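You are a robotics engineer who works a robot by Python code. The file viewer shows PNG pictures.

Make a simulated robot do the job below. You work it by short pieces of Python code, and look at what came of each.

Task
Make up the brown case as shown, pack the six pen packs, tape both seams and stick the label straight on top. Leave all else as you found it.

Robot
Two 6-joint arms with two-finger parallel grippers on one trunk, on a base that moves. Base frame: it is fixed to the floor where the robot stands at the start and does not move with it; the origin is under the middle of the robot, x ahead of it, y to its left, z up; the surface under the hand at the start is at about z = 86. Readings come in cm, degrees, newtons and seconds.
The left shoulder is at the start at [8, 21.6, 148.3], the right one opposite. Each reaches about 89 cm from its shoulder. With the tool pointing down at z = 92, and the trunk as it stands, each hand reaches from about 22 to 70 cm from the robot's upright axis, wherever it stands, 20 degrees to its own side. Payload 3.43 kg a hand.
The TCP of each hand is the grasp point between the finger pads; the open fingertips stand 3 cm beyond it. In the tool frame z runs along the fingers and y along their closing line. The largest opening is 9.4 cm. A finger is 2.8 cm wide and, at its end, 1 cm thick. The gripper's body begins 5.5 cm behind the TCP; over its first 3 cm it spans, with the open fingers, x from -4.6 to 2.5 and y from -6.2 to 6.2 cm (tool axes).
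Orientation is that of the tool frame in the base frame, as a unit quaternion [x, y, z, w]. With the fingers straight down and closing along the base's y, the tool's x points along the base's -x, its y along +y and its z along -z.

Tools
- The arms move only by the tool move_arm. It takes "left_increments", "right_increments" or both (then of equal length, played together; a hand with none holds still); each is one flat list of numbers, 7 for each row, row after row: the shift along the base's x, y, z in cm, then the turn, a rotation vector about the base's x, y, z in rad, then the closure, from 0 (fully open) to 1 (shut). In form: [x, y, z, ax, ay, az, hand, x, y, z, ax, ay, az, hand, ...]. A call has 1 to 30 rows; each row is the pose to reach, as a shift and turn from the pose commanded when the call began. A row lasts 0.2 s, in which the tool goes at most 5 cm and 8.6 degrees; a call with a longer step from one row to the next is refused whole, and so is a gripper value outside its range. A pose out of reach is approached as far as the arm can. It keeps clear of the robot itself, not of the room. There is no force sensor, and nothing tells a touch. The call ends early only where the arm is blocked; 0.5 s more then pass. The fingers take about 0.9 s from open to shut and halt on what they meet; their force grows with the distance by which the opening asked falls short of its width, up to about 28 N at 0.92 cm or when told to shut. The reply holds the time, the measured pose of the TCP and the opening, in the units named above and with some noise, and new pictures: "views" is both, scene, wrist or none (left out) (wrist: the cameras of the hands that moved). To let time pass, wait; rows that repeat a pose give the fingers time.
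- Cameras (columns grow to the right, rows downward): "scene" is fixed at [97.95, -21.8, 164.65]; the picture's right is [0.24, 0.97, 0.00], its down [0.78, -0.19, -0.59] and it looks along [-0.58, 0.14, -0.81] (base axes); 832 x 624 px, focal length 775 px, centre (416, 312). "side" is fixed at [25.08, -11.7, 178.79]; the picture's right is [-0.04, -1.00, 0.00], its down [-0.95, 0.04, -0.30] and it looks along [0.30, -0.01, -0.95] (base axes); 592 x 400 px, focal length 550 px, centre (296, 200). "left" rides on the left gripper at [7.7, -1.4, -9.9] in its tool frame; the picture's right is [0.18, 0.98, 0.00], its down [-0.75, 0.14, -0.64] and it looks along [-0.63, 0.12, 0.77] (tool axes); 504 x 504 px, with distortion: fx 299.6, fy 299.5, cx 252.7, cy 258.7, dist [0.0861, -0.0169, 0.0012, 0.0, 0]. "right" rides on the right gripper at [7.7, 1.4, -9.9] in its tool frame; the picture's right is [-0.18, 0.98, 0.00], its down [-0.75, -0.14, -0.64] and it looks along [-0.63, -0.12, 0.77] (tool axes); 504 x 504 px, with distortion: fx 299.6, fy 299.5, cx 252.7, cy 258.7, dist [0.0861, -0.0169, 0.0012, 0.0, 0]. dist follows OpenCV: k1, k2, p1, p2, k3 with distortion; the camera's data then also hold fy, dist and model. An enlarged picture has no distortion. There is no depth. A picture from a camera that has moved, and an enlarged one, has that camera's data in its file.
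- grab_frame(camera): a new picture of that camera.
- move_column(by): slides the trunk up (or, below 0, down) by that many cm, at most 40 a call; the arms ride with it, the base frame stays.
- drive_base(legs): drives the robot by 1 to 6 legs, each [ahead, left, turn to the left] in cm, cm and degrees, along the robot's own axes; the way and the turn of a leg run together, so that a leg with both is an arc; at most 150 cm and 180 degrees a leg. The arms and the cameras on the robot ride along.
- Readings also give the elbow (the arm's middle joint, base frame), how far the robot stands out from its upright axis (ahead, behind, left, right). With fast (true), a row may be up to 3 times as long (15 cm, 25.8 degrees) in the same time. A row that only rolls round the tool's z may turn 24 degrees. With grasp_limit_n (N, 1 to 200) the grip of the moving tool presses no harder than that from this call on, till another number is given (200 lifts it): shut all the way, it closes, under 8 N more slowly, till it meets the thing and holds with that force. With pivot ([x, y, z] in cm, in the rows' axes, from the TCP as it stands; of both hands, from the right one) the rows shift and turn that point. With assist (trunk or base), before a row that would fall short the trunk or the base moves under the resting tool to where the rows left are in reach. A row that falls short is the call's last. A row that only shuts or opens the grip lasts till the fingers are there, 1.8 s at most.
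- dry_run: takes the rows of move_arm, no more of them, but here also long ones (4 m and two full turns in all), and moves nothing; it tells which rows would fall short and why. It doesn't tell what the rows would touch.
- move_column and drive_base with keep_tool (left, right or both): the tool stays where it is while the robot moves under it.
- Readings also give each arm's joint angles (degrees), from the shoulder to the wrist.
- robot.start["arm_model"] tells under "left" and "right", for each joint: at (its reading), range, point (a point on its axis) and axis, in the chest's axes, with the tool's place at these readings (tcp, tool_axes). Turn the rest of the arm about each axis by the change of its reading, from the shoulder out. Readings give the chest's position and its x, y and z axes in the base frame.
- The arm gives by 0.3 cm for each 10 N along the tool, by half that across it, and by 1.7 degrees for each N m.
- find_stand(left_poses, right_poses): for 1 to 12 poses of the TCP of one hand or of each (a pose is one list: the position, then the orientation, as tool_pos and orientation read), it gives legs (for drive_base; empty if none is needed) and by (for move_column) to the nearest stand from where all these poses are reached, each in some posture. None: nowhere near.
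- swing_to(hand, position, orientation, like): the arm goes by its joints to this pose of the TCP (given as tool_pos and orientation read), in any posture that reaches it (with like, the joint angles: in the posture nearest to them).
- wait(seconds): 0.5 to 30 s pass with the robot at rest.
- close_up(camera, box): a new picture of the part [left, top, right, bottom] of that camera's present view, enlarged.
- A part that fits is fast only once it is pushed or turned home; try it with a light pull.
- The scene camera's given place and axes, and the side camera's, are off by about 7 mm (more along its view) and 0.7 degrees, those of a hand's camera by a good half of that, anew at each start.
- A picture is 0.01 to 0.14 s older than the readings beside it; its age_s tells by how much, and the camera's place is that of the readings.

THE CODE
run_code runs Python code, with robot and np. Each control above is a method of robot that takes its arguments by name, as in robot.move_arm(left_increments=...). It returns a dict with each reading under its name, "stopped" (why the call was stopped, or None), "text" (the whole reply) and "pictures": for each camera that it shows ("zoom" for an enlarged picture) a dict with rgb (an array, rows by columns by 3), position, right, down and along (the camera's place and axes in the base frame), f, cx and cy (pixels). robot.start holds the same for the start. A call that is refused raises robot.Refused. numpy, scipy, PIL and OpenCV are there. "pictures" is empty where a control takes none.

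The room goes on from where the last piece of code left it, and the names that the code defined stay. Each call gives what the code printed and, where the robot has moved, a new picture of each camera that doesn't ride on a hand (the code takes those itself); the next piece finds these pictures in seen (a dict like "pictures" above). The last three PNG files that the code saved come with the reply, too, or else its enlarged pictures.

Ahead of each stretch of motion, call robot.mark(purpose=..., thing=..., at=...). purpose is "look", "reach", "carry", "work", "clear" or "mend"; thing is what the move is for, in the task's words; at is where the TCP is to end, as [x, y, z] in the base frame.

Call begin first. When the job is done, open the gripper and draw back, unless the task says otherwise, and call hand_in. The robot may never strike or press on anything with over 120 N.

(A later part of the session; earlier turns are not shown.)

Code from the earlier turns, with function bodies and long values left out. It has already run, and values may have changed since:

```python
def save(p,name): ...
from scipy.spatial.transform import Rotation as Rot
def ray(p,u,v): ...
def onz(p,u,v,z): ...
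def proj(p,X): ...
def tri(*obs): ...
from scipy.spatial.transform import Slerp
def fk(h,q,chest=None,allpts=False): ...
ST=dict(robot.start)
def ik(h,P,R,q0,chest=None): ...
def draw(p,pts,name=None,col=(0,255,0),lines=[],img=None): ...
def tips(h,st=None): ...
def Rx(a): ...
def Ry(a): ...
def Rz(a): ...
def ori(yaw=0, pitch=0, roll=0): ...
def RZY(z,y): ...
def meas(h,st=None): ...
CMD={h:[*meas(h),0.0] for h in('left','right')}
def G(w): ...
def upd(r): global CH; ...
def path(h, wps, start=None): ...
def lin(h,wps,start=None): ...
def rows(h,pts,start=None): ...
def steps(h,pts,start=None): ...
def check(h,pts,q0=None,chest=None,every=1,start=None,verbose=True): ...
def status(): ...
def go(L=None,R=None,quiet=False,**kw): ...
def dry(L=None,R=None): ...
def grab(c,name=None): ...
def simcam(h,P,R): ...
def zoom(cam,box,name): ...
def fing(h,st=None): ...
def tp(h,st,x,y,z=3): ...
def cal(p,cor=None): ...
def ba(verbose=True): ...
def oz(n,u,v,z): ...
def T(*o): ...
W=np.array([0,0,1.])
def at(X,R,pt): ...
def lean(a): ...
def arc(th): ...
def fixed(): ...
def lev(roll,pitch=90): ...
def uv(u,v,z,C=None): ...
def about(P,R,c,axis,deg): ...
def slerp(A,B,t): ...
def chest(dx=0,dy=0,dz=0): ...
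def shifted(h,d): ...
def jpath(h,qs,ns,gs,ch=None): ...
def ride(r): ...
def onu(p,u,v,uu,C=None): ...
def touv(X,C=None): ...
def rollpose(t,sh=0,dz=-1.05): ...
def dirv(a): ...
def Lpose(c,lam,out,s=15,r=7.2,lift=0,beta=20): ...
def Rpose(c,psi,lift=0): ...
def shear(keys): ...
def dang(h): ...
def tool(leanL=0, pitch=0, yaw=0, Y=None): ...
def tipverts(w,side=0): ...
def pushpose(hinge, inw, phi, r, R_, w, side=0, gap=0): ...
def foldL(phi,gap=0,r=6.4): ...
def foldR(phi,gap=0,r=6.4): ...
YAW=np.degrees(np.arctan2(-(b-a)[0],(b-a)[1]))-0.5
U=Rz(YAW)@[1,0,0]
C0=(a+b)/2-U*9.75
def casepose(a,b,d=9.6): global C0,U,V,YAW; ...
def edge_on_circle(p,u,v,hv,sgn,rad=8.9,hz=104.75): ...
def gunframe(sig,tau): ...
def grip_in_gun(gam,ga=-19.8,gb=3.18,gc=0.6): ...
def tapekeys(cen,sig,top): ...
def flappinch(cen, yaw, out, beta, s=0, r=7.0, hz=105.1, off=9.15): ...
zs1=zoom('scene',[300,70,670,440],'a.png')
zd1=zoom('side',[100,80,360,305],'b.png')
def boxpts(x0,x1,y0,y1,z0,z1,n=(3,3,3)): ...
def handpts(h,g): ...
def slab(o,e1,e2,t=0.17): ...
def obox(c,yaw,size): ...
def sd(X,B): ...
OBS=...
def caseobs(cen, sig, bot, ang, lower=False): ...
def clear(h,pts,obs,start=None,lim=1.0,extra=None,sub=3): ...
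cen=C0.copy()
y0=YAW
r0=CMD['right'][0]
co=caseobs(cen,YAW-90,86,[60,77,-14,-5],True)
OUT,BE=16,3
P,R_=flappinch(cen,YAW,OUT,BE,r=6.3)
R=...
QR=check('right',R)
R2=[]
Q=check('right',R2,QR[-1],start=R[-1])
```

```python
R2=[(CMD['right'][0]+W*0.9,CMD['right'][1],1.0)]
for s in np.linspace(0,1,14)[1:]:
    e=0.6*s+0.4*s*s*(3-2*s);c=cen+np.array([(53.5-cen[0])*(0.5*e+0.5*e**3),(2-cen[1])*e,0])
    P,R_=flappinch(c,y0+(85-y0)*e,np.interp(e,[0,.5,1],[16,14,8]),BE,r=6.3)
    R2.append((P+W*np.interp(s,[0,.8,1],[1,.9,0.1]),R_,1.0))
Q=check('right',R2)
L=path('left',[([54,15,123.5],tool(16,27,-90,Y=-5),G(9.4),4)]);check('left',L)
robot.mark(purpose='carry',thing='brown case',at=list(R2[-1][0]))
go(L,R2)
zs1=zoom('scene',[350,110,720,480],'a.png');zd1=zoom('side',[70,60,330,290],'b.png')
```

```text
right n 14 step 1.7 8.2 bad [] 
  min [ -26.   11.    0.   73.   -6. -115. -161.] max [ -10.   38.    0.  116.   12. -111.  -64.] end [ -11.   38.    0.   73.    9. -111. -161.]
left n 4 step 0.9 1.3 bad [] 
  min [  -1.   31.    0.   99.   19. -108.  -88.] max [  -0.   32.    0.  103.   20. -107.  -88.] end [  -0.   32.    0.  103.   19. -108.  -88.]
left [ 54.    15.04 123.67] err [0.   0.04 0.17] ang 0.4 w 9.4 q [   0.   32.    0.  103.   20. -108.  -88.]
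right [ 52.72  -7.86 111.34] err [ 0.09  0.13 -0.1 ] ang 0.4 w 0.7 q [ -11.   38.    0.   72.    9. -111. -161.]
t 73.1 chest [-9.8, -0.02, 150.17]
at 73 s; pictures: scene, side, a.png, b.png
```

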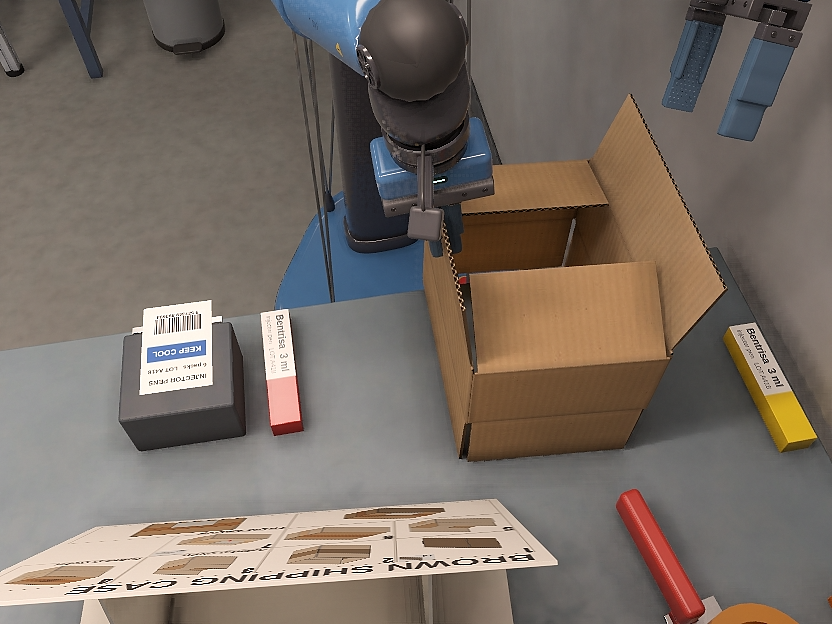

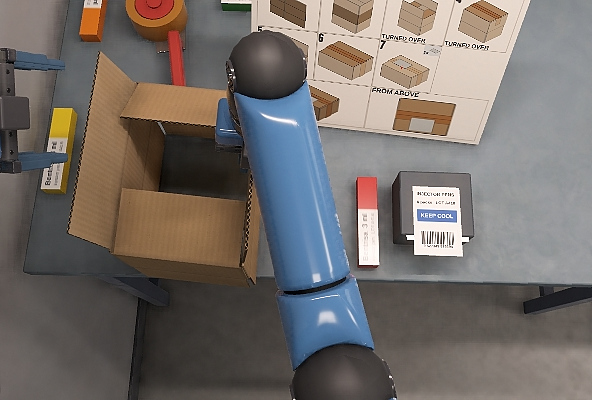

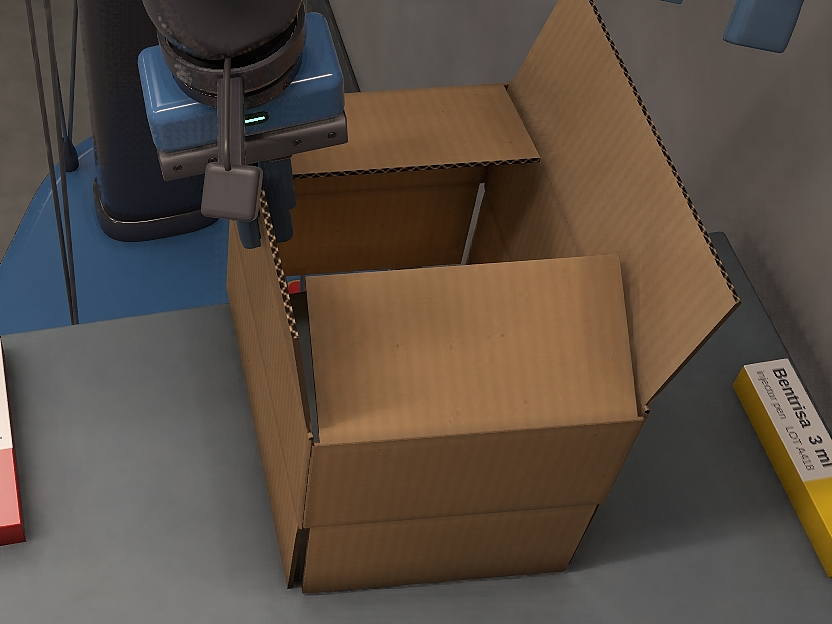

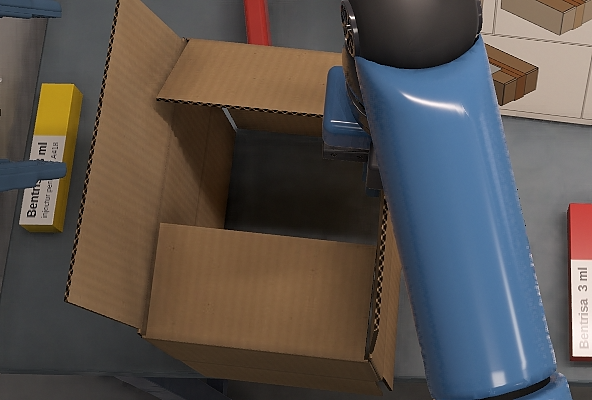

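```python
K={'FL':T((zs1,641,415),(zd1,189,40)),'NL':T((zs1,507,86),(zd1,145,339)),'far tip L':T((zs1,620,254),(zd1,157,98)),'near tip L':T((zs1,540,158),(zd1,160,223)),'left top F':T((zs1,740,303),(zd1,120,-4)),'left top N':T((zs1,585,-10),(zd1,66,301))}
for k,v in K.items():print(k,v)
print('FR',oz(zs1,315,444,105.05),'NR',oz(zd1,366,361,105.05),'bottom FR',oz(zs1,289,588,86),'bottom NR',oz(zs1,228,297,86),oz(zd1,392,393,86),'right flap top',oz(zd1,376,330,114),oz(zs1,295,337,114))
```

```text
FL (array([ 67.8 ,   9.64, 105.05]), [0.0, 0.0])
NL (array([ 41.72,  12.15, 104.35]), [0.05, 0.05])
far tip L (array([ 60.15,  10.65, 109.37]), [0.02, 0.02])
near tip L (array([ 50.41,  10.53, 106.95]), [0.09, 0.09])
left top F (array([ 67.14,  12.81, 113.25]), [0.04, 0.04])
left top N (array([ 42.83,  15.17, 112.61]), [0.0, 0.0])
FR [ 65.34  -7.98 105.05] NR [ 39.1   -5.35 105.05] bottom FR [64.83 -8.29 86.  ] bottom NR [40.81 -6.31 86.  ] [39.54 -6.08 86.  ] right flap top [ 39.51  -6.89 114.  ] [ 64.38  -9.3  114.  ]
at 73 s; pictures: none, as the robot has not moved
```

```python
def setcase(cen,sig,bot=86,lower=True):
    global CC,SG,DD,LL,HZ,BOT,LOW
    CC=np.array([cen[0],cen[1],0.]);SG=sig;DD=dirv(sig);LL=dirv(sig+90);BOT=bot;LOW=lower;HZ=bot+(19.1 if lower else 10.1)
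def cs(u,v,z): return CC+DD*u+LL*v+W*z
def tocs(X): return np.array([(X-CC)@DD,(X-CC)@LL,X[2]])
setcase((53.5,2.1),-5.6)
def endpinch(alpha,u=-10.6,r=6.5,pit=80):
    a=np.radians(alpha);up=W*np.cos(a)+LL*np.sin(a);no=-LL*np.cos(a)+W*np.sin(a)
    cp,sp=np.cos(np.radians(pit)),np.sin(np.radians(pit));z=-up*cp+DD*sp;x=DD*cp+up*sp
    return cs(u,-9.0,HZ)+up*r+no*0.17,np.c_[x,np.cross(z,x),z]
def handhand(L,R,sl=None,sr=None):
    n=max(len(L),len(R));L=list(L)+[L[-1]]*(n-len(L));R=list(R)+[R[-1]]*(n-len(R));o=[]
    for l,r in zip(L,R):
        A=np.vstack(list(handpts('left',l[2]).values()))@l[1].T+l[0];B=np.vstack(list(handpts('right',r[2]).values()))@r[1].T+r[0]
        o.append(np.linalg.norm(A[:,None]-B[None],axis=2).min())
    print('   hand-hand',np.round(o,1))
R=path('right',[(None,None,G(2.5),2),(*endpinch(-7,-3,7.8,12),G(4),3),(*endpinch(-6,-9,7.8,48),G(4),5),(*endpinch(-6),G(3),5)])+[(*endpinch(-6),1.0)]
RLh=tool(7,0,-90,Y=SG-1.5)
def tipat(X,R_): return at(X,R_,[0,0,3])
L=[tuple(CMD['left'])]*5+path('left',[(tipat(cs(0.8,5,117.5),RLh),tool(10,17,-90,Y=SG),0,4),(tipat(cs(0.9,4.3,110.8),RLh),tool(7,5,-90,Y=SG),0,4),(tipat(cs(0.1,4.2,105.1),RLh),RLh,0,3)])
co=caseobs(CC,SG,86,[60,77,-14,-6],True)
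QR=check('right',R);QL=check('left',L);clear('right',R,co);clear('left',L,co);handhand(L,R)
R2=[(*endpinch(a),1.0) for a in(-2,5,13,21,29,37,45,51,55)];check('right',R2,QR[-1],start=R[-1]);handhand([L[-1]],R2);dry(L,R+R2)
```

```text
right n 16 step 1.4 7.2 bad [] 
  min [ -35.  -11.    0.   73.  -65. -111. -161.] max [ -11.   38.    0.  119.    9.  -44. -108.] end [ -35.  -11.    0.  109.  -65.  -44. -108.]
left n 16 step 2.7 3.1 bad [] 
  min [ -12.   32.    0.   64.    7. -110.  -88.] max [  -0.   40.    0.  103.   19. -103.  -81.] end [ -12.   39.    0.   64.    7. -103.  -83.]
   right ('tip', 'flap right') {0: -0.2, 1: 0.4, 2: 0.9, 15: -0.1}
   right ('finger', 'flap right') {0: -0.1, 1: 0.3, 2: 0.8, 15: -0.1}
   left ('tip', 'flap far') {13: -0.2, 14: -0.1, 15: -0.0}
   left ('finger', 'flap far') {14: 0.1, 15: -0.1}
   left ('tip', 'flap near') {14: -0.1, 15: -0.1}
   left ('finger', 'flap near') {15: -0.0}
   hand-hand [17.  17.  16.9 16.7 16.7 14.2 12.1 11.  10.6 10.2 10.2 10.2 10.4 10.6 10.6 11.2]
right n 9 step 0.9 8.0 bad [] 
  min [ -46.  -10.    0.   91.  -83.  -61. -150.] max [ -36.    0.    0.  109.  -66.  -45. -111.] end [ -46.    0.    0.   91.  -83.  -61. -150.]
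   hand-hand [10.8 10.1  9.4  8.6  8.   7.4  6.7  6.2  6. ]
every row is in reach
at 73 s; pictures: scene, side
```

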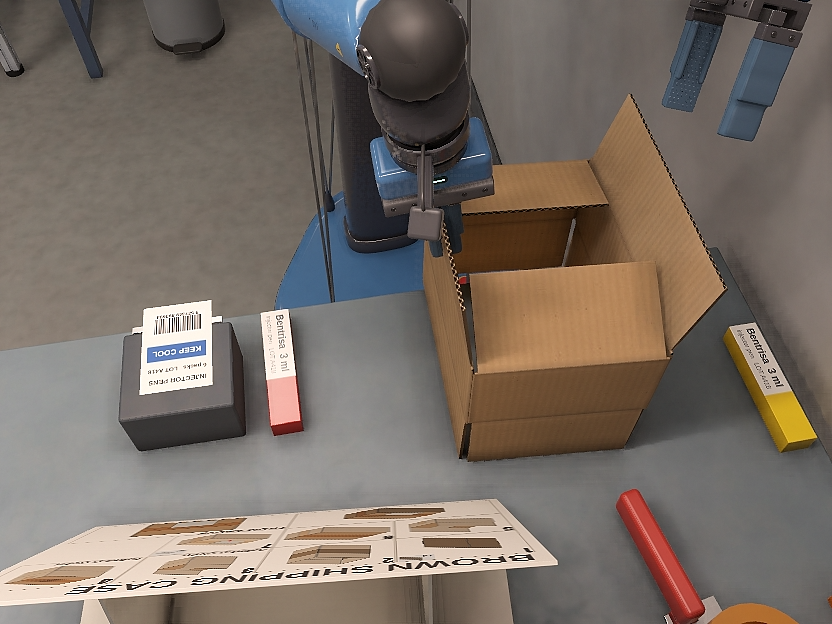

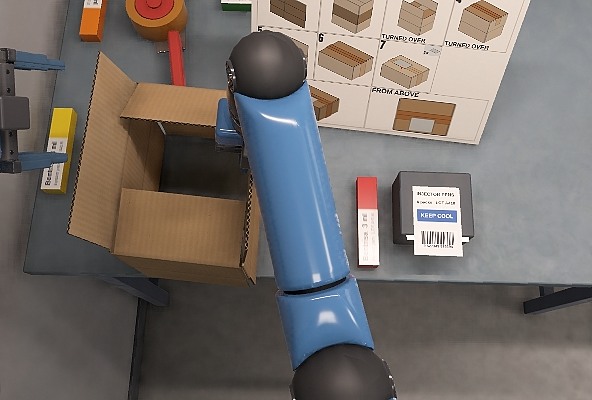

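```python
robot.mark(purpose='reach',thing='brown case',at=list(R[-1][0]))
go(L[:13]+[L[12]]*2,R[:15])
zs1=zoom('scene',[350,110,720,480],'a.png');pr_=grab('right','b.png');pl_=grab('left','c.png')
```

```text
left [ 54.82   6.59 113.86] err [-0.04 -0.06  0.08] ang 0.2 w 9.4 q [ -13.   40.    0.   74.    7. -108.  -81.]
right [ 42.08  -6.67 111.44] err [ 0.09 -0.   -0.11] ang 0.4 w 3.26 q [ -35.  -10.    0.  109.  -66.  -44. -107.]
t 77.1 chest [-9.84, -0.02, 150.17]
at 77 s; pictures: scene, side, a.png, b.png, c.png
```

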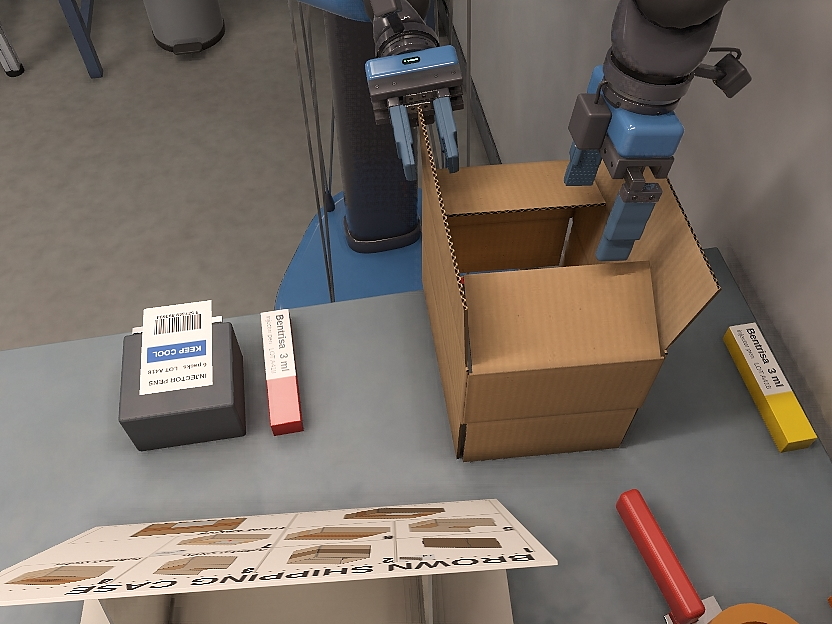

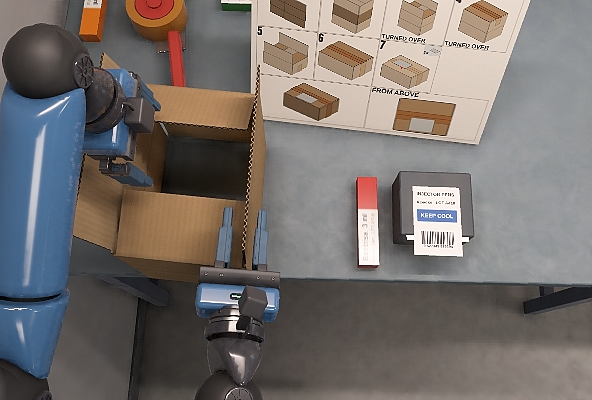

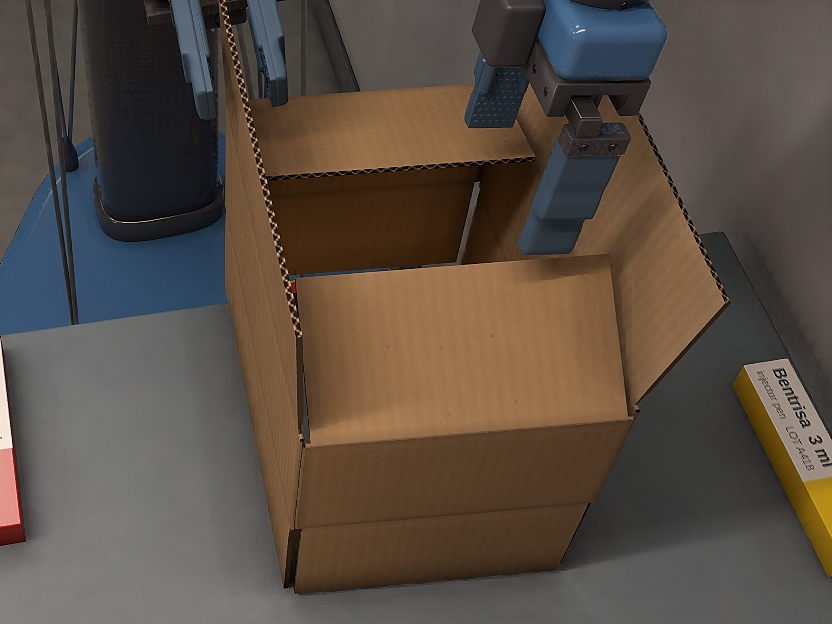

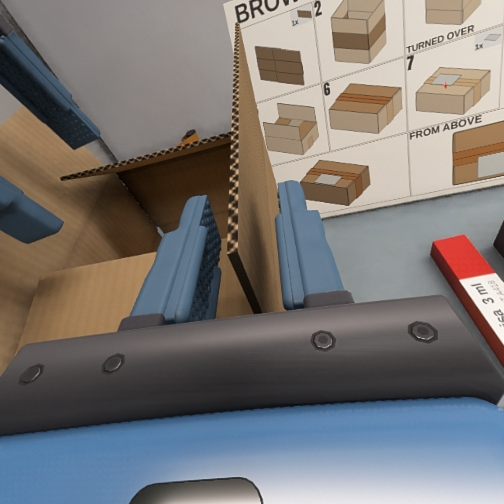

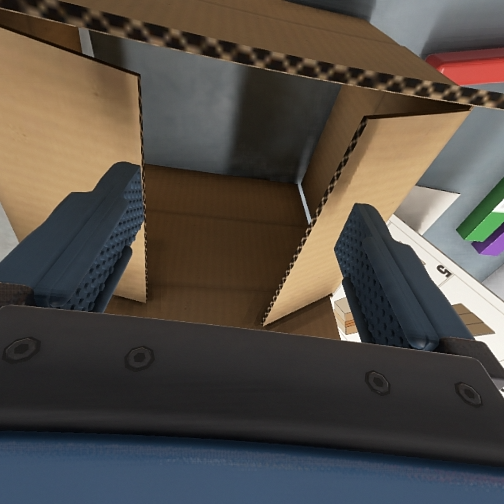

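```python
S,D=fixed()
for k,v in {'far tip L':T((zs1,610,254),(pl_,365,118)),'near tip L':T((zs1,535,158),(pl_,141,76)),'far tip R':T((zs1,297,279),(pl_,262,326),(pr_,232,146)),'R top far':T((zs1,299,336),(D,259,67),(pr_,237,22)),'R top near':T((S,420,106),(pr_,232,250)),'FL':T((zs1,634,417),(pl_,472,108))}.items():print(k,tocs(v[0]),v[1])
print('FR',tocs(oz(zs1,305,446,104.9)),'bFR',tocs(oz(zs1,285,588,86)),'bNR',tocs(oz(zs1,227,299,86)))
```

```text
far tip L [  5.64   8.44 109.41] [0.16, 0.16]
near tip L [ -3.64   7.56 107.24] [0.02, 0.02]
far tip R [  4.52  -8.28 108.88] [0.29, 0.71, 0.81]
R top far [ 11.89 -10.05 113.96] [0.03, 0.09, 0.06]
R top near [-12.82 -10.08 114.21] [0.05, 0.05]
FL [ 13.48   8.27 105.06] [0.22, 0.22]
FR [ 12.73  -9.4  104.9 ] bFR [12.25 -9.5  86.  ] bNR [-11.63  -9.72  86.  ]
at 77 s; pictures: none, as the robot has not moved
```

```python
setcase(cs(0.2,-0.35,0),-5.6)
R=[(*endpinch(-4),G(1.8)),(*endpinch(-4),1.0),(*endpinch(-4),1.0),(*endpinch(-4),1.0)]
L=path('left',[(tipat(cs(0.7,4.4,108),RLh),tool(7,2,-90,Y=SG-1),0,2),(tipat(cs(0.3,4.3,104.9),RLh),RLh,0,2)])
R2=[(*endpinch(a),1.0) for a in(-1,5,13,21,29,37,45,51,55)]
robot.mark(purpose='work',thing='brown case',at=list(R2[-1][0]))
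go(L,R,quiet=True);print(ST['right_grip_width'])
go(None,R2)
zs1=zoom('scene',[350,110,720,480],'a.png');pr_=grab('right','b.png');pl_=grab('left','c.png')
```

```text
0.71
left [ 54.48   6.37 108.12] err [0.05 0.02 0.24] ang 0.5 w 9.39 q [ -13.   40.    0.   62.    7. -102.  -82.]
right [ 42.8   -0.89 109.02] err [0.05 0.1  0.05] ang 0.8 w 0.71 q [ -46.    0.    0.   91.  -82.  -61. -150.]
t 80.5 chest [-9.91, 0.16, 150.3]
at 80 s; pictures: scene, side, a.png, b.png, c.png
```

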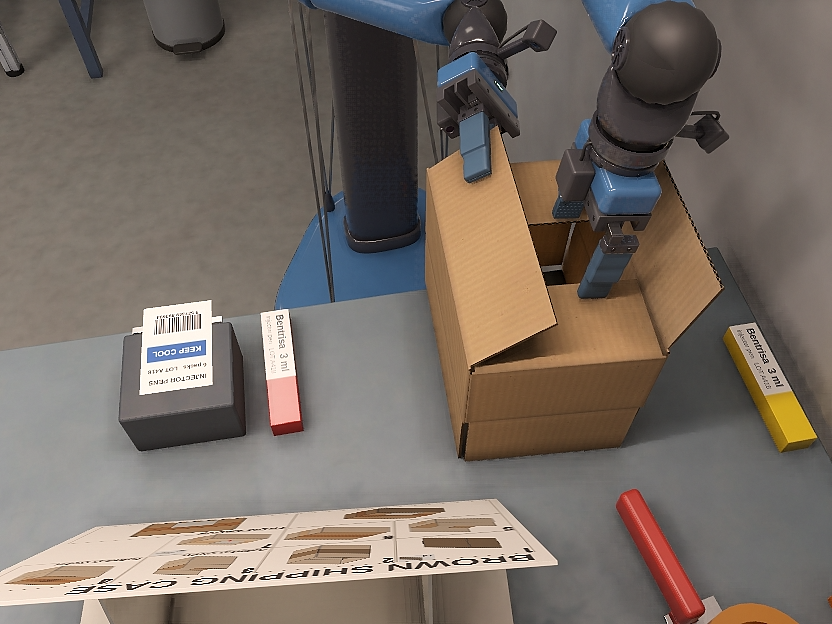

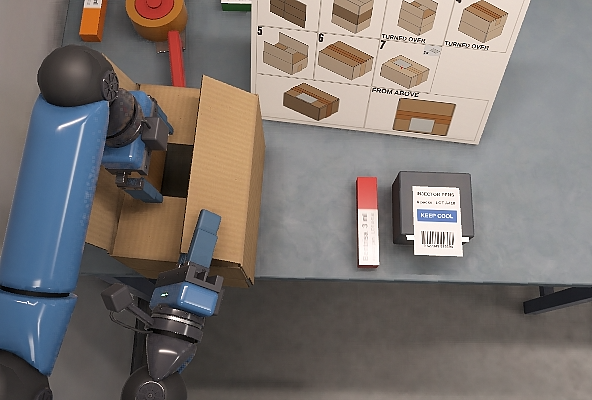

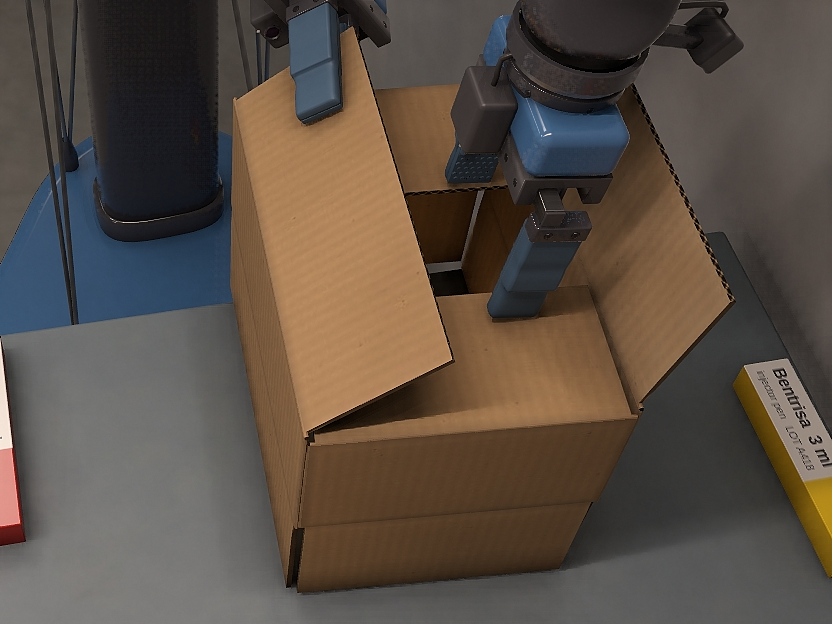

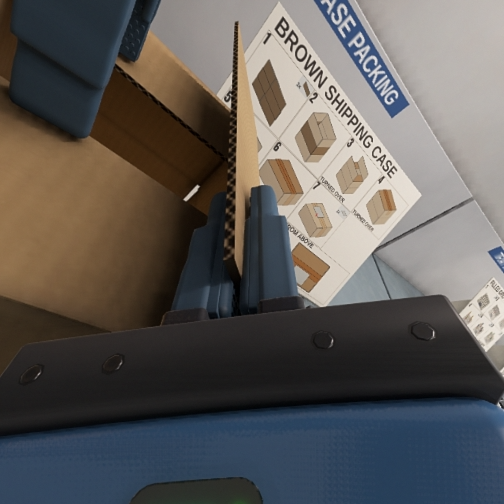

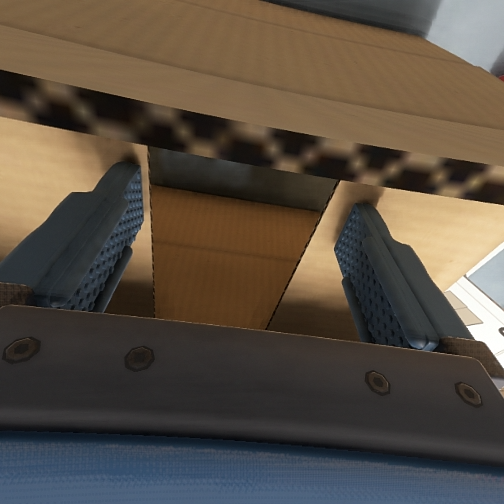

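```python
def foldLong(phi,gap=0,r=6.6,u=-1.0,w=5.0):
    R_=tool(np.interp(phi,[0,90],[22,24]),np.interp(phi,[0,70],[16,0]),-90,Y=SG);return(pushpose(cs(u,9.0,HZ),-LL,phi,r,R_,w,0,gap),R_,G(w))
a=foldLong(-14,1.0);l0=CMD['left'][0]
L=path('left',[(l0+W*5,tool(9,5,-90,Y=SG),G(8),2),(l0+W*11.5+LL*2.5,tool(17,17,-90,Y=SG),G(6),3),(a[0]+W*4.8+LL*0.2,tool(24,21,-90,Y=SG),G(5),3),(a[0],a[1],a[2],2)])
L2=[foldLong(p) for p in(-8,2,15,29,43,57,70,81,88,90)]
co=caseobs(CC,SG,86,[88,88,-14,55],True)
check('left',L+L2);clear('left',L,{**co,**OBS});handhand(L+L2,[tuple(CMD['right'])])
```

```text
left n 20 step 3.5 4.8 bad [] 
  min [ -13.   29.    0.   67.    8. -108.  -93.] max [   4.   39.    0.   94.   28. -101.  -81.] end [  -9.   37.    0.   67.   24. -101.  -81.]
   left ('tip', 'flap far') {0: 0.4}
   left ('tip', 'flap near') {0: 0.3}
   left ('tip', 'flap left') {6: 0.8, 7: 0.9, 8: 0.6, 9: 0.6}
   hand-hand [ 6.   6.2  7.5  9.6 11.2 12.8 13.7 14.1 13.8 13.  12.1 11.7 10.8  9.3  7.9  6.4  4.9  4.2  4.1  4. ]
at 80 s; pictures: none, as the robot has not moved
```

```python
L=path('left',[(l0+W*5,tool(9,5,-90,Y=SG),G(8),2),(l0+W*12+LL*2.5,tool(17,17,-90,Y=SG),G(6),3),(a[0]+W*5.8+LL*0.5,tool(24,21,-90,Y=SG),G(5),3),(a[0],a[1],a[2],2)])
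clear('left',L,{**co,**OBS})
robot.mark(purpose='work',thing='brown case',at=list(L2[-1][0]))
go(L+L2)
zs1=zoom('scene',[350,110,720,480],'a.png');pr_=grab('right','b.png')
```

```text
left ('tip', 'flap far') {0: 0.4}
   left ('tip', 'flap near') {0: 0.3}
   left ('tip', 'flap left') {8: 0.9, 9: 0.7}
left [ 52.79   4.4  109.18] err [-0.13  0.04  0.46] ang 0.3 w 5.01 q [  -9.   37.    0.   68.   24. -102.  -80.]
right [ 42.61  -1.06 108.83] err [-0.14 -0.07 -0.14] ang 0.9 w 0.71 q [ -46.    0.    0.   91.  -83.  -61. -150.]
t 84.9 chest [-10.0, 0.02, 150.18]
at 85 s; pictures: scene, side, a.png, b.png
```

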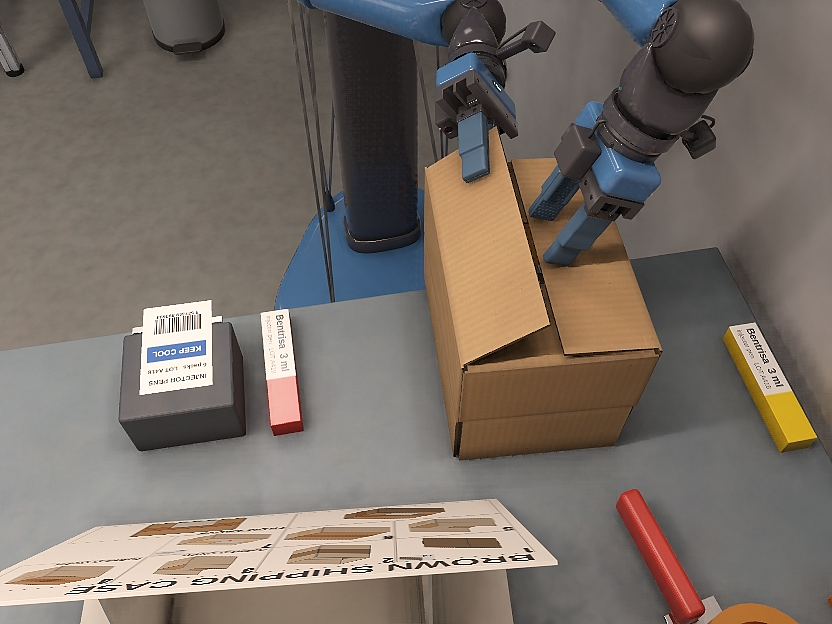

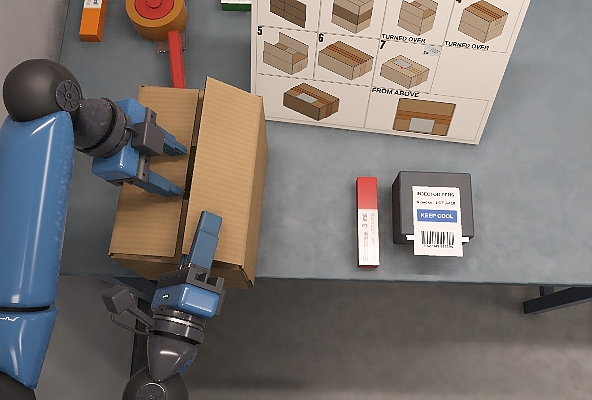

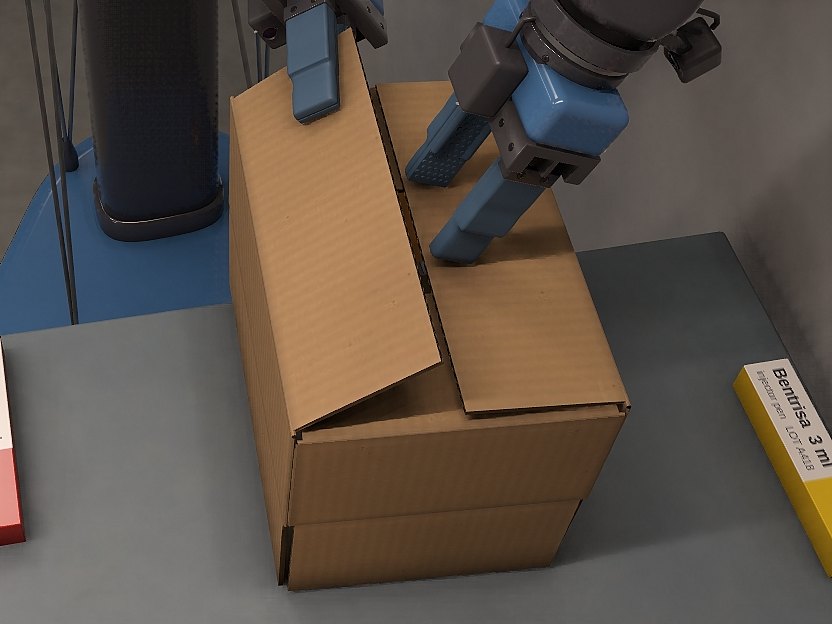

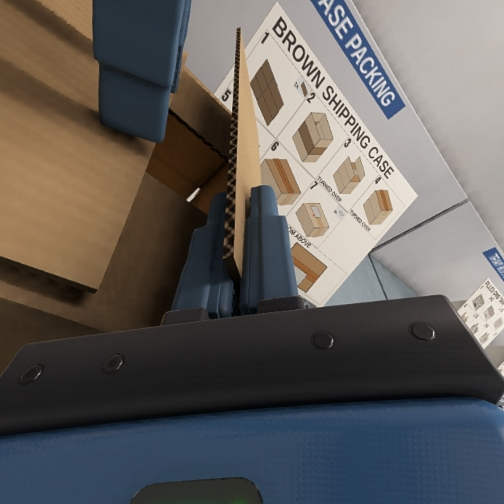

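```python
setcase(cs(-0.1,-0.35,0),-6.8)
def pressR(phi,gap=0,r=6.6,u=1.5,w=5.0):
    R_=tool(3,np.interp(phi,[50,90],[2,0]),-90,Y=SG);return(pushpose(cs(u,-9.0,HZ),LL,phi,r,R_,w,0,gap),R_,G(w))
l0=CMD['left'][0];a=pressR(55,0.1)
L=path('left',[(l0+W*3+LL*0.3,tool(20,3,-90,Y=SG),None,2),(l0+W*7.2-LL*1.0,tool(12,6,-90,Y=SG),None,2),(a[0]+W*3.6,tool(4,5,-90,Y=SG),None,3),(a[0],a[1],None,2)])
co=caseobs(CC,SG,86,[88,88,44,55],True)
check('left',L);clear('left',L[2:],co,start=L[1]);handhand(L,[tuple(CMD['right'])])
P,R_=CMD['right'][:2]
R=[tuple(CMD['right'])]*9+[(P,R_,G(2.2))]+path('right',[(P-R_[:,2]*0.6,None,G(2.6),1),(P-R_[:,2]*8.5,None,G(2.6),3)],start=(P,R_,G(2.2)))
L=L+[L[-1]]*4+[pressR(p) for p in(62,72,81,87,90)]
check('right',R);check('left',L)
robot.mark(purpose='work',thing='brown case',at=list(L[-1][0]))
go(L,R)
zs1=zoom('scene',[350,110,720,480],'a.png');pr_=grab('right','b.png')
```

```text
left n 9 step 3.3 4.3 bad [] 
  min [ -23.   37.    0.   57.    2. -110.  -81.] max [ -10.   47.    0.   80.   23. -102.  -73.] end [ -23.   47.    0.   57.    2. -102.  -73.]
   left ('tip', 'flap left') {0: -0.2, 1: -0.1}
   left ('finger', 'flap left') {0: 0.2}
   left ('tip', 'flap right') {6: 0.1}
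   hand-hand [4.2 4.3 5.  5.2 4.7 5.4 5.9 5.5 4.6]
right n 14 step 3.7 0.0 bad [] 
  min [ -59.   -5.    0.   91.  -83.  -73. -151.] max [ -46.    0.    0.   99.  -83.  -60. -150.] end [ -59.   -5.    0.   99.  -83.  -73. -151.]
left n 18 step 3.3 4.3 bad [] 
  min [ -23.   37.    0.   51.    2. -110.  -81.] max [-10.  47.   0.  80.  23. -98. -73.] end [-21.  47.   0.  51.   3. -98. -75.]
left [ 54.63  -1.31 108.66] err [-0.1  -0.05  0.15] ang 0.2 w 5.01 q [-21.  46.   0.  53.   3. -98. -75.]
right [ 34.65   1.08 109.73] err [ 0.12  0.05 -0.08] ang 0.2 w 2.65 q [ -59.   -5.    0.   98.  -83.  -73. -150.]
t 89.3 chest [-9.86, 0.01, 150.18]
at 89 s; pictures: scene, side, a.png, b.png
```

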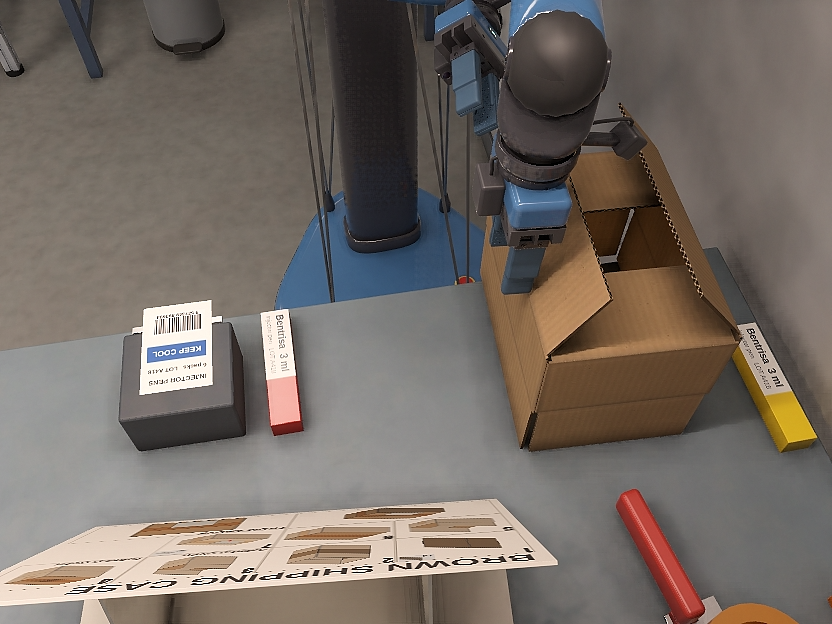

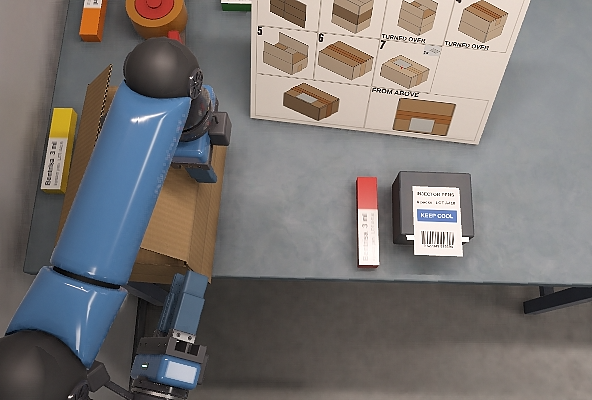

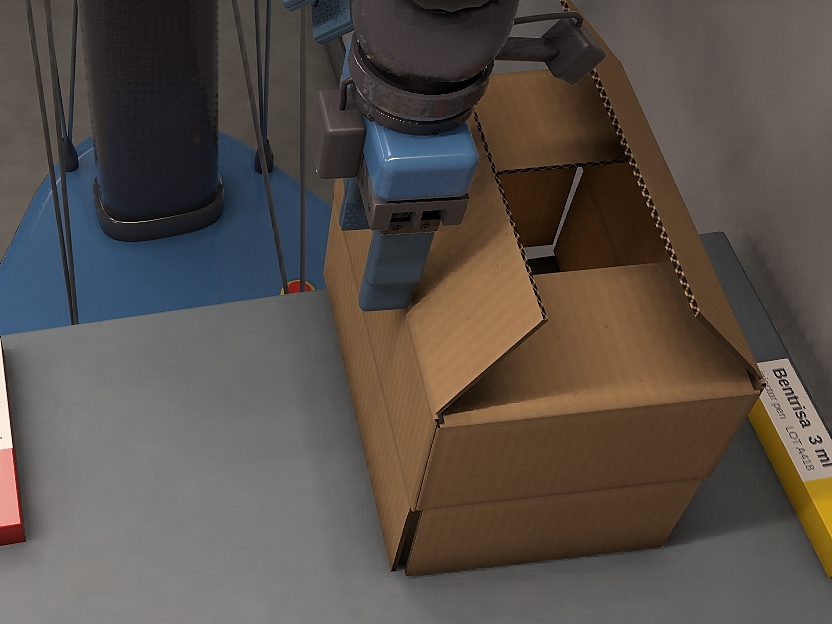

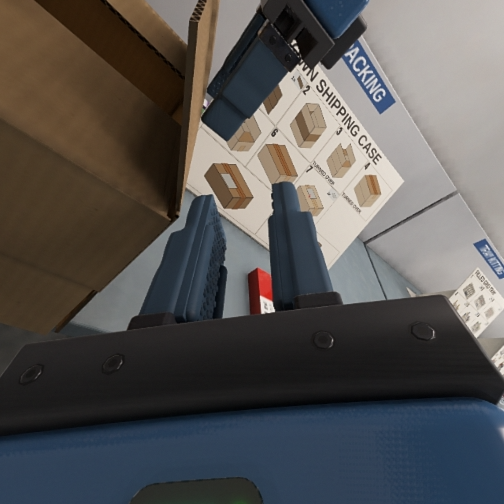

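```python
S,D=fixed()
FR=oz(zs1,439,421,105.0);FL=oz(zs1,762,388,105.0);bFR=oz(zs1,392,572,86);bNR=oz(zs1,326,288,86);bNR2=oz(D,212,282,86)
print(FR,FL,bFR,bNR,bNR2)
sig=np.degrees(np.arctan2(*(bFR-bNR2)[1::-1]));print(sig,np.degrees(np.arctan2(*(FL-FR)[1::-1]))-90)
setcase((FR+FL)/2-dirv(sig)*13.1,sig);print(CC)
def oncs(p,u,v,axis,val):
    o,d=ray(cal(p),u,v);o=tocs(o);d=np.array([d@DD,d@LL,d[2]]);return o+d*(val-o[axis])/d[axis]
for nm,px in(('right tip',(545,319)),('left tip',(696,315))):
    X=oncs(zs1,*px,0,12.65);print(nm,X,np.degrees(np.arctan2(9-abs(X[1]),X[2]-105.1)))
print(tocs(T((zs1,696,315),(D,110,65))[0]))
```

```text
[ 65.53  -1.07 105.  ] [ 67.74  16.85 105.  ] [65.35 -1.41 86.  ] [41.75  1.15 86.  ] [40.51  1.18 86.  ]
-5.9370086727444304 -7.035458378168045
[53.6   9.24  0.  ]
right tip [ 12.65  -4.82 113.14] 27.468239045770513
left tip [ 12.65   3.28 111.98] 39.76582822808737
[ 12.67   3.47 112.07]
at 89 s; pictures: none, as the robot has not moved
```

```python
def longL(phi,gap=0,r=6.3,u=0,w=5.0):
    R_=tool(np.interp(phi,[30,90],[24,30]),np.interp(phi,[30,70],[8,0]),-90,Y=SG);return(pushpose(cs(u,9.0,HZ),-LL,phi,r,R_,w,0,gap),R_,G(w))
def longR(phi,gap=0,r=6.3,u=0,w=5.0):
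    R_=tool(-np.interp(phi,[30,90],[24,30]),np.interp(phi,[30,70],[8,0]),90,Y=SG);return(pushpose(cs(u,-9.0,HZ),LL,phi,r,R_,w,0,gap),R_,G(w))
l0=CMD['left'][0];a=longL(39,0.5);b=longR(27.5,0.5);r0,Rr0=CMD['right'][:2]
L=path('left',[(l0+W*4-LL*0.5,tool(4,6,-90,Y=SG),None,2),(l0+W*10+LL*1.0,tool(8,14,-90,Y=SG),None,3),(a[0]+W*6.3-LL*0.5,tool(20,16,-90,Y=SG),None,4),(a[0]+W*2.5+LL*0.7,tool(24,11,-90,Y=SG),None,2),(a[0]+W*1+LL*0.4,a[1],None,2),(a[0],a[1],None,2)])
R=path('right',[(r0+[-0.5,-7,0],slerp(Rr0,b[1],.3),G(4),4),(b[0]+[-8,-9,2],slerp(Rr0,b[1],.72),G(5),6),(b[0]-LL*2.5+W*1,b[1],G(5),4),(b[0],b[1],None,1)])
co=caseobs(CC,SG,86,[88,88,39,27.5],True)
QL=check('left',L);QR=check('right',R);clear('left',L,{**co,**OBS});clear('right',R,{**co,**OBS});handhand(L,R)
c_old=CC.copy();L2=[];R2=[]
for pl,pr,s in[(42,36,0),(46,46,0),(48,48,.15),(50,50,.4),(52,52,.7),(56,56,.92),(64,64,1),(74,74,1),(84,84,1),(90,90,1),(91.5,91.5,1)]:
    setcase(c_old-LL*6.0*s,SG);L2.append(longL(pl));R2.append(longR(pr))
c_new=CC.copy();check('left',L2,QL[-1],start=L[-1]);check('right',R2,QR[-1],start=R[-1]);handhand(L2,R2);dry(L+L2,R+R2)
```

```text
left n 15 step 5.6 3.2 bad [] 
  min [ -22.   34.    0.   59.    2. -111.  -93.] max [   6.   45.    0.   91.   27. -100.  -74.] end [   5.   36.    0.   76.   27. -109.  -93.]
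right n 15 step 3.0 12.2 bad [(9, 0.8, 9), (10, 0.4, 9)] 
  min [ -58.   -5.    0.   84.  -78. -115. -146.] max [-12.  32.   0. 116.  21. -79. -65.] end [-15.  32.   0.  84.  20. -99. -65.]
   left ('tip', 'wall right') {0: 0.9}
   left ('tip', 'flap right') {0: 0.3}
   left ('tip', 'flap left') {13: 1.0, 14: 0.5}
   right ('tip', 'flap right') {14: 0.5}
   hand-hand [12.7 13.  13.6 14.8 13.1 13.6 14.3 17.3 18.9 20.3 20.7 19.2 17.5 15.2 12.5]
left n 11 step 2.0 1.8 bad [] 
  min [  -5.   36.    0.   65.   27. -108.  -92.] max [   4.   37.    0.   75.   31. -101.  -83.] end [  -5.   37.    0.   65.   31. -101.  -85.]
right n 11 step 1.6 2.2 bad [] 
  min [ -16.   32.    0.   71.   20. -100.  -67.] max [-11.  34.   0.  81.  28. -94. -63.] end [-12.  33.   0.  71.  28. -94. -67.]
   hand-hand [10.5  9.1  8.7  8.2  7.7  6.7  4.4  2.2  1.1  0.8  0.8]
right hand would fall short: row 10, 11 (row 10: joint 5 at its end (1 is at the shoulder); short by 1.5 cm and 9.0 degrees; another posture of the arm reaches the last pose; with assist the robot looks for a place from which the rows are in reach)
at 89 s; pictures: scene, side
```

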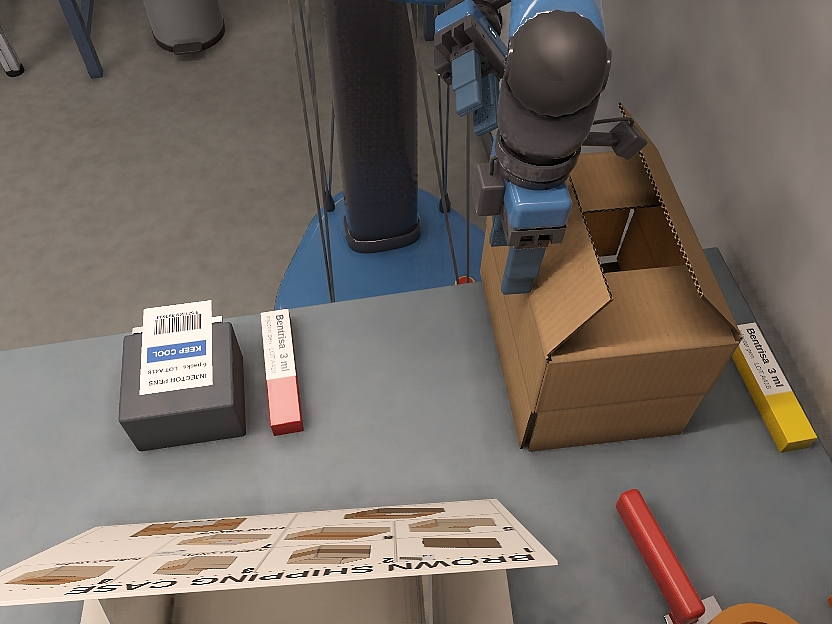

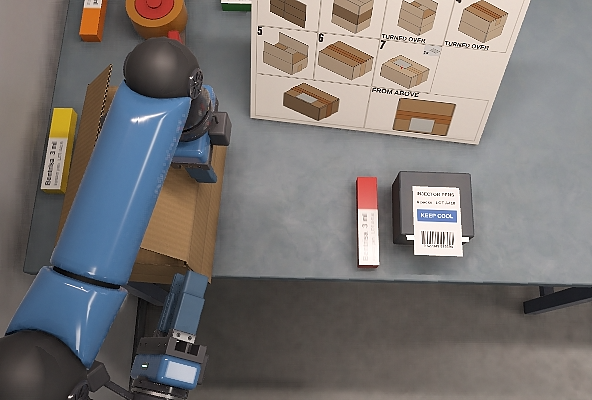

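```python
def fit(L=None,R=None,vmax=4.4,wmax=8.0,sl=None,sr=None):
    n=max(len(L or []),len(R or []));A={}
    for h,p,s in(('left',L,sl),('right',R,sr)):
        if p:A[h]=[tuple(s or CMD[h])]+list(p)+[p[-1]]*(n-len(p))
    dt=[max([1]+[max(np.linalg.norm(a[i+1][0]-a[i][0])/vmax,np.degrees(Rot.from_matrix(a[i+1][1]@a[i][1].T).magnitude())/wmax) for a in A.values()]) for i in range(n)]
    Tt=np.r_[0,np.cumsum(dt)];m=int(np.ceil(Tt[-1]-1e-6));t=np.linspace(0,Tt[-1],m+1)[1:];o={}
    for h,a in A.items():
        P=np.array([np.interp(t,Tt,[x[0][k] for x in a]) for k in range(3)]).T;Rs=Slerp(Tt,Rot.from_matrix([x[1] for x in a]))(np.clip(t,0,Tt[-1])).as_matrix();g=np.interp(t,Tt,[x[2] for x in a])
        o[h]=[(P[i],Rs[i],float(g[i])) for i in range(m)]
    return o.get('left'),o.get('right')
setcase(c_old,SG)
R=path('right',[(r0+[-0.5,-7,0],Ry(-4)@slerp(Rr0,b[1],.3),G(4),4),(b[0]+[-6,-9,1],Ry(-14)@slerp(Rr0,b[1],.72),G(5),6),(b[0]-LL*2.5+W*1,b[1],G(5),4),(b[0],b[1],None,1)])
L,R=fit(L,R)
QL=check('left',L);QR=check('right',R);clear('left',L,{**co,**OBS});clear('right',R,{**co,**OBS});handhand(L,R)
L2=[];R2=[]
for pl,pr,s in[(42,36,0),(46,46,0),(48,48,.15),(50,50,.4),(52,52,.7),(56,56,.92),(64,64,1),(74,74,1),(84,84,1),(90,90,1),(92,92,1)]:
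    setcase(c_old-LL*6.0*s,SG);rr=np.interp(pl,[45,85],[6.3,5.4]);L2.append(longL(pl,r=rr));R2.append(longR(pr,r=rr))
handhand(L2,R2);dry(L,R)
```

```text
left n 22 step 3.9 2.2 bad [] 
  min [ -22.   34.    0.   57.    2. -111.  -93.] max [  5.  45.   0.  91.  27. -99. -74.] end [   5.   36.    0.   76.   27. -109.  -93.]
right n 22 step 2.7 7.9 bad [] 
  min [ -58.   -6.    0.   84.  -80. -106. -147.] max [-12.  32.   0. 116.  21. -77. -65.] end [-15.  32.   0.  84.  20. -99. -65.]
   left ('tip', 'flap far') {0: 0.8}
   left ('tip', 'wall right') {0: 0.7}
   left ('tip', 'flap right') {0: 0.2, 1: 0.9}
   left ('finger', 'flap right') {0: 1.0}
   left ('tip', 'flap left') {20: 1.0, 21: 0.5}
   right ('tip', 'flap right') {21: 0.5}
   hand-hand [12.6 12.9 12.9 13.2 13.8 14.5 14.6 13.9 13.9 14.2 16.1 17.7 18.8 19.7 20.4 20.6 19.7 18.8 17.9 16.7 15.2 12.5]
   hand-hand [10.5  9.1  8.8  8.4  8.   7.1  5.1  3.4  2.8  2.6  2.6]
every row is in reach
at 89 s; pictures: scene, side
```

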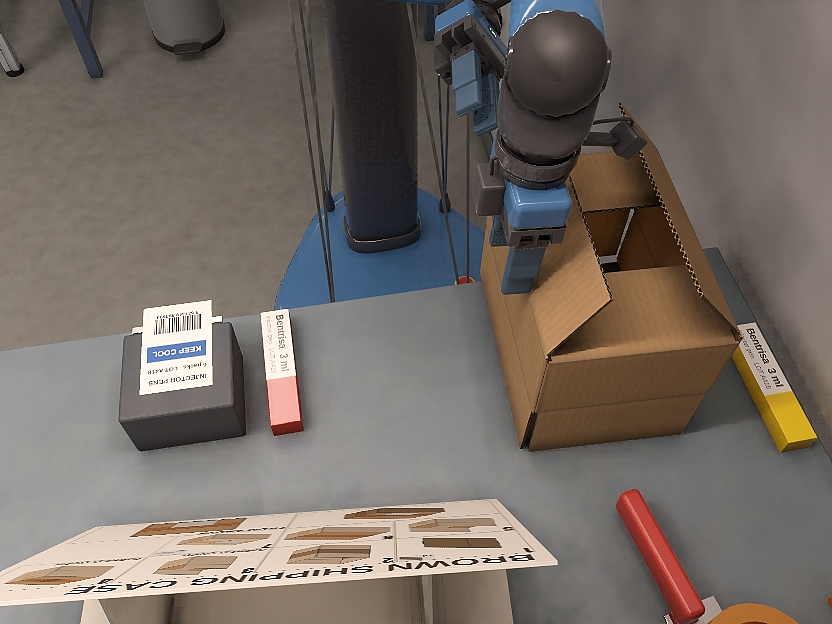

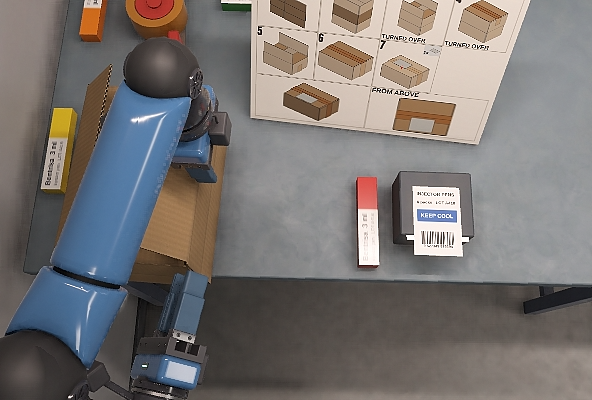

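```python
robot.mark(purpose='mend',thing='brown case',at=list(L2[-1][0]))
go(L,R,quiet=True)
robot.mark(purpose='work',thing='brown case',at=list(L2[-1][0]))
go(L2,R2)
zs1=zoom('scene',[350,110,720,480],'a.png');zd1=zoom('side',[70,60,330,290],'b.png')
```

```text
left [ 53.15   7.33 108.88] err [-0.25  0.07  0.37] ang 0.3 w 5.01 q [  -4.   37.    0.   65.   31. -101.  -85.]
right [ 52.51  -0.75 109.56] err [-0.06 -0.04  1.05] ang 0.1 w 5.0 q [-11.  34.   0.  72.  29. -96. -68.]
t 97.4 chest [-10.32, -0.02, 150.23]
at 97 s; pictures: scene, side, a.png, b.png
```

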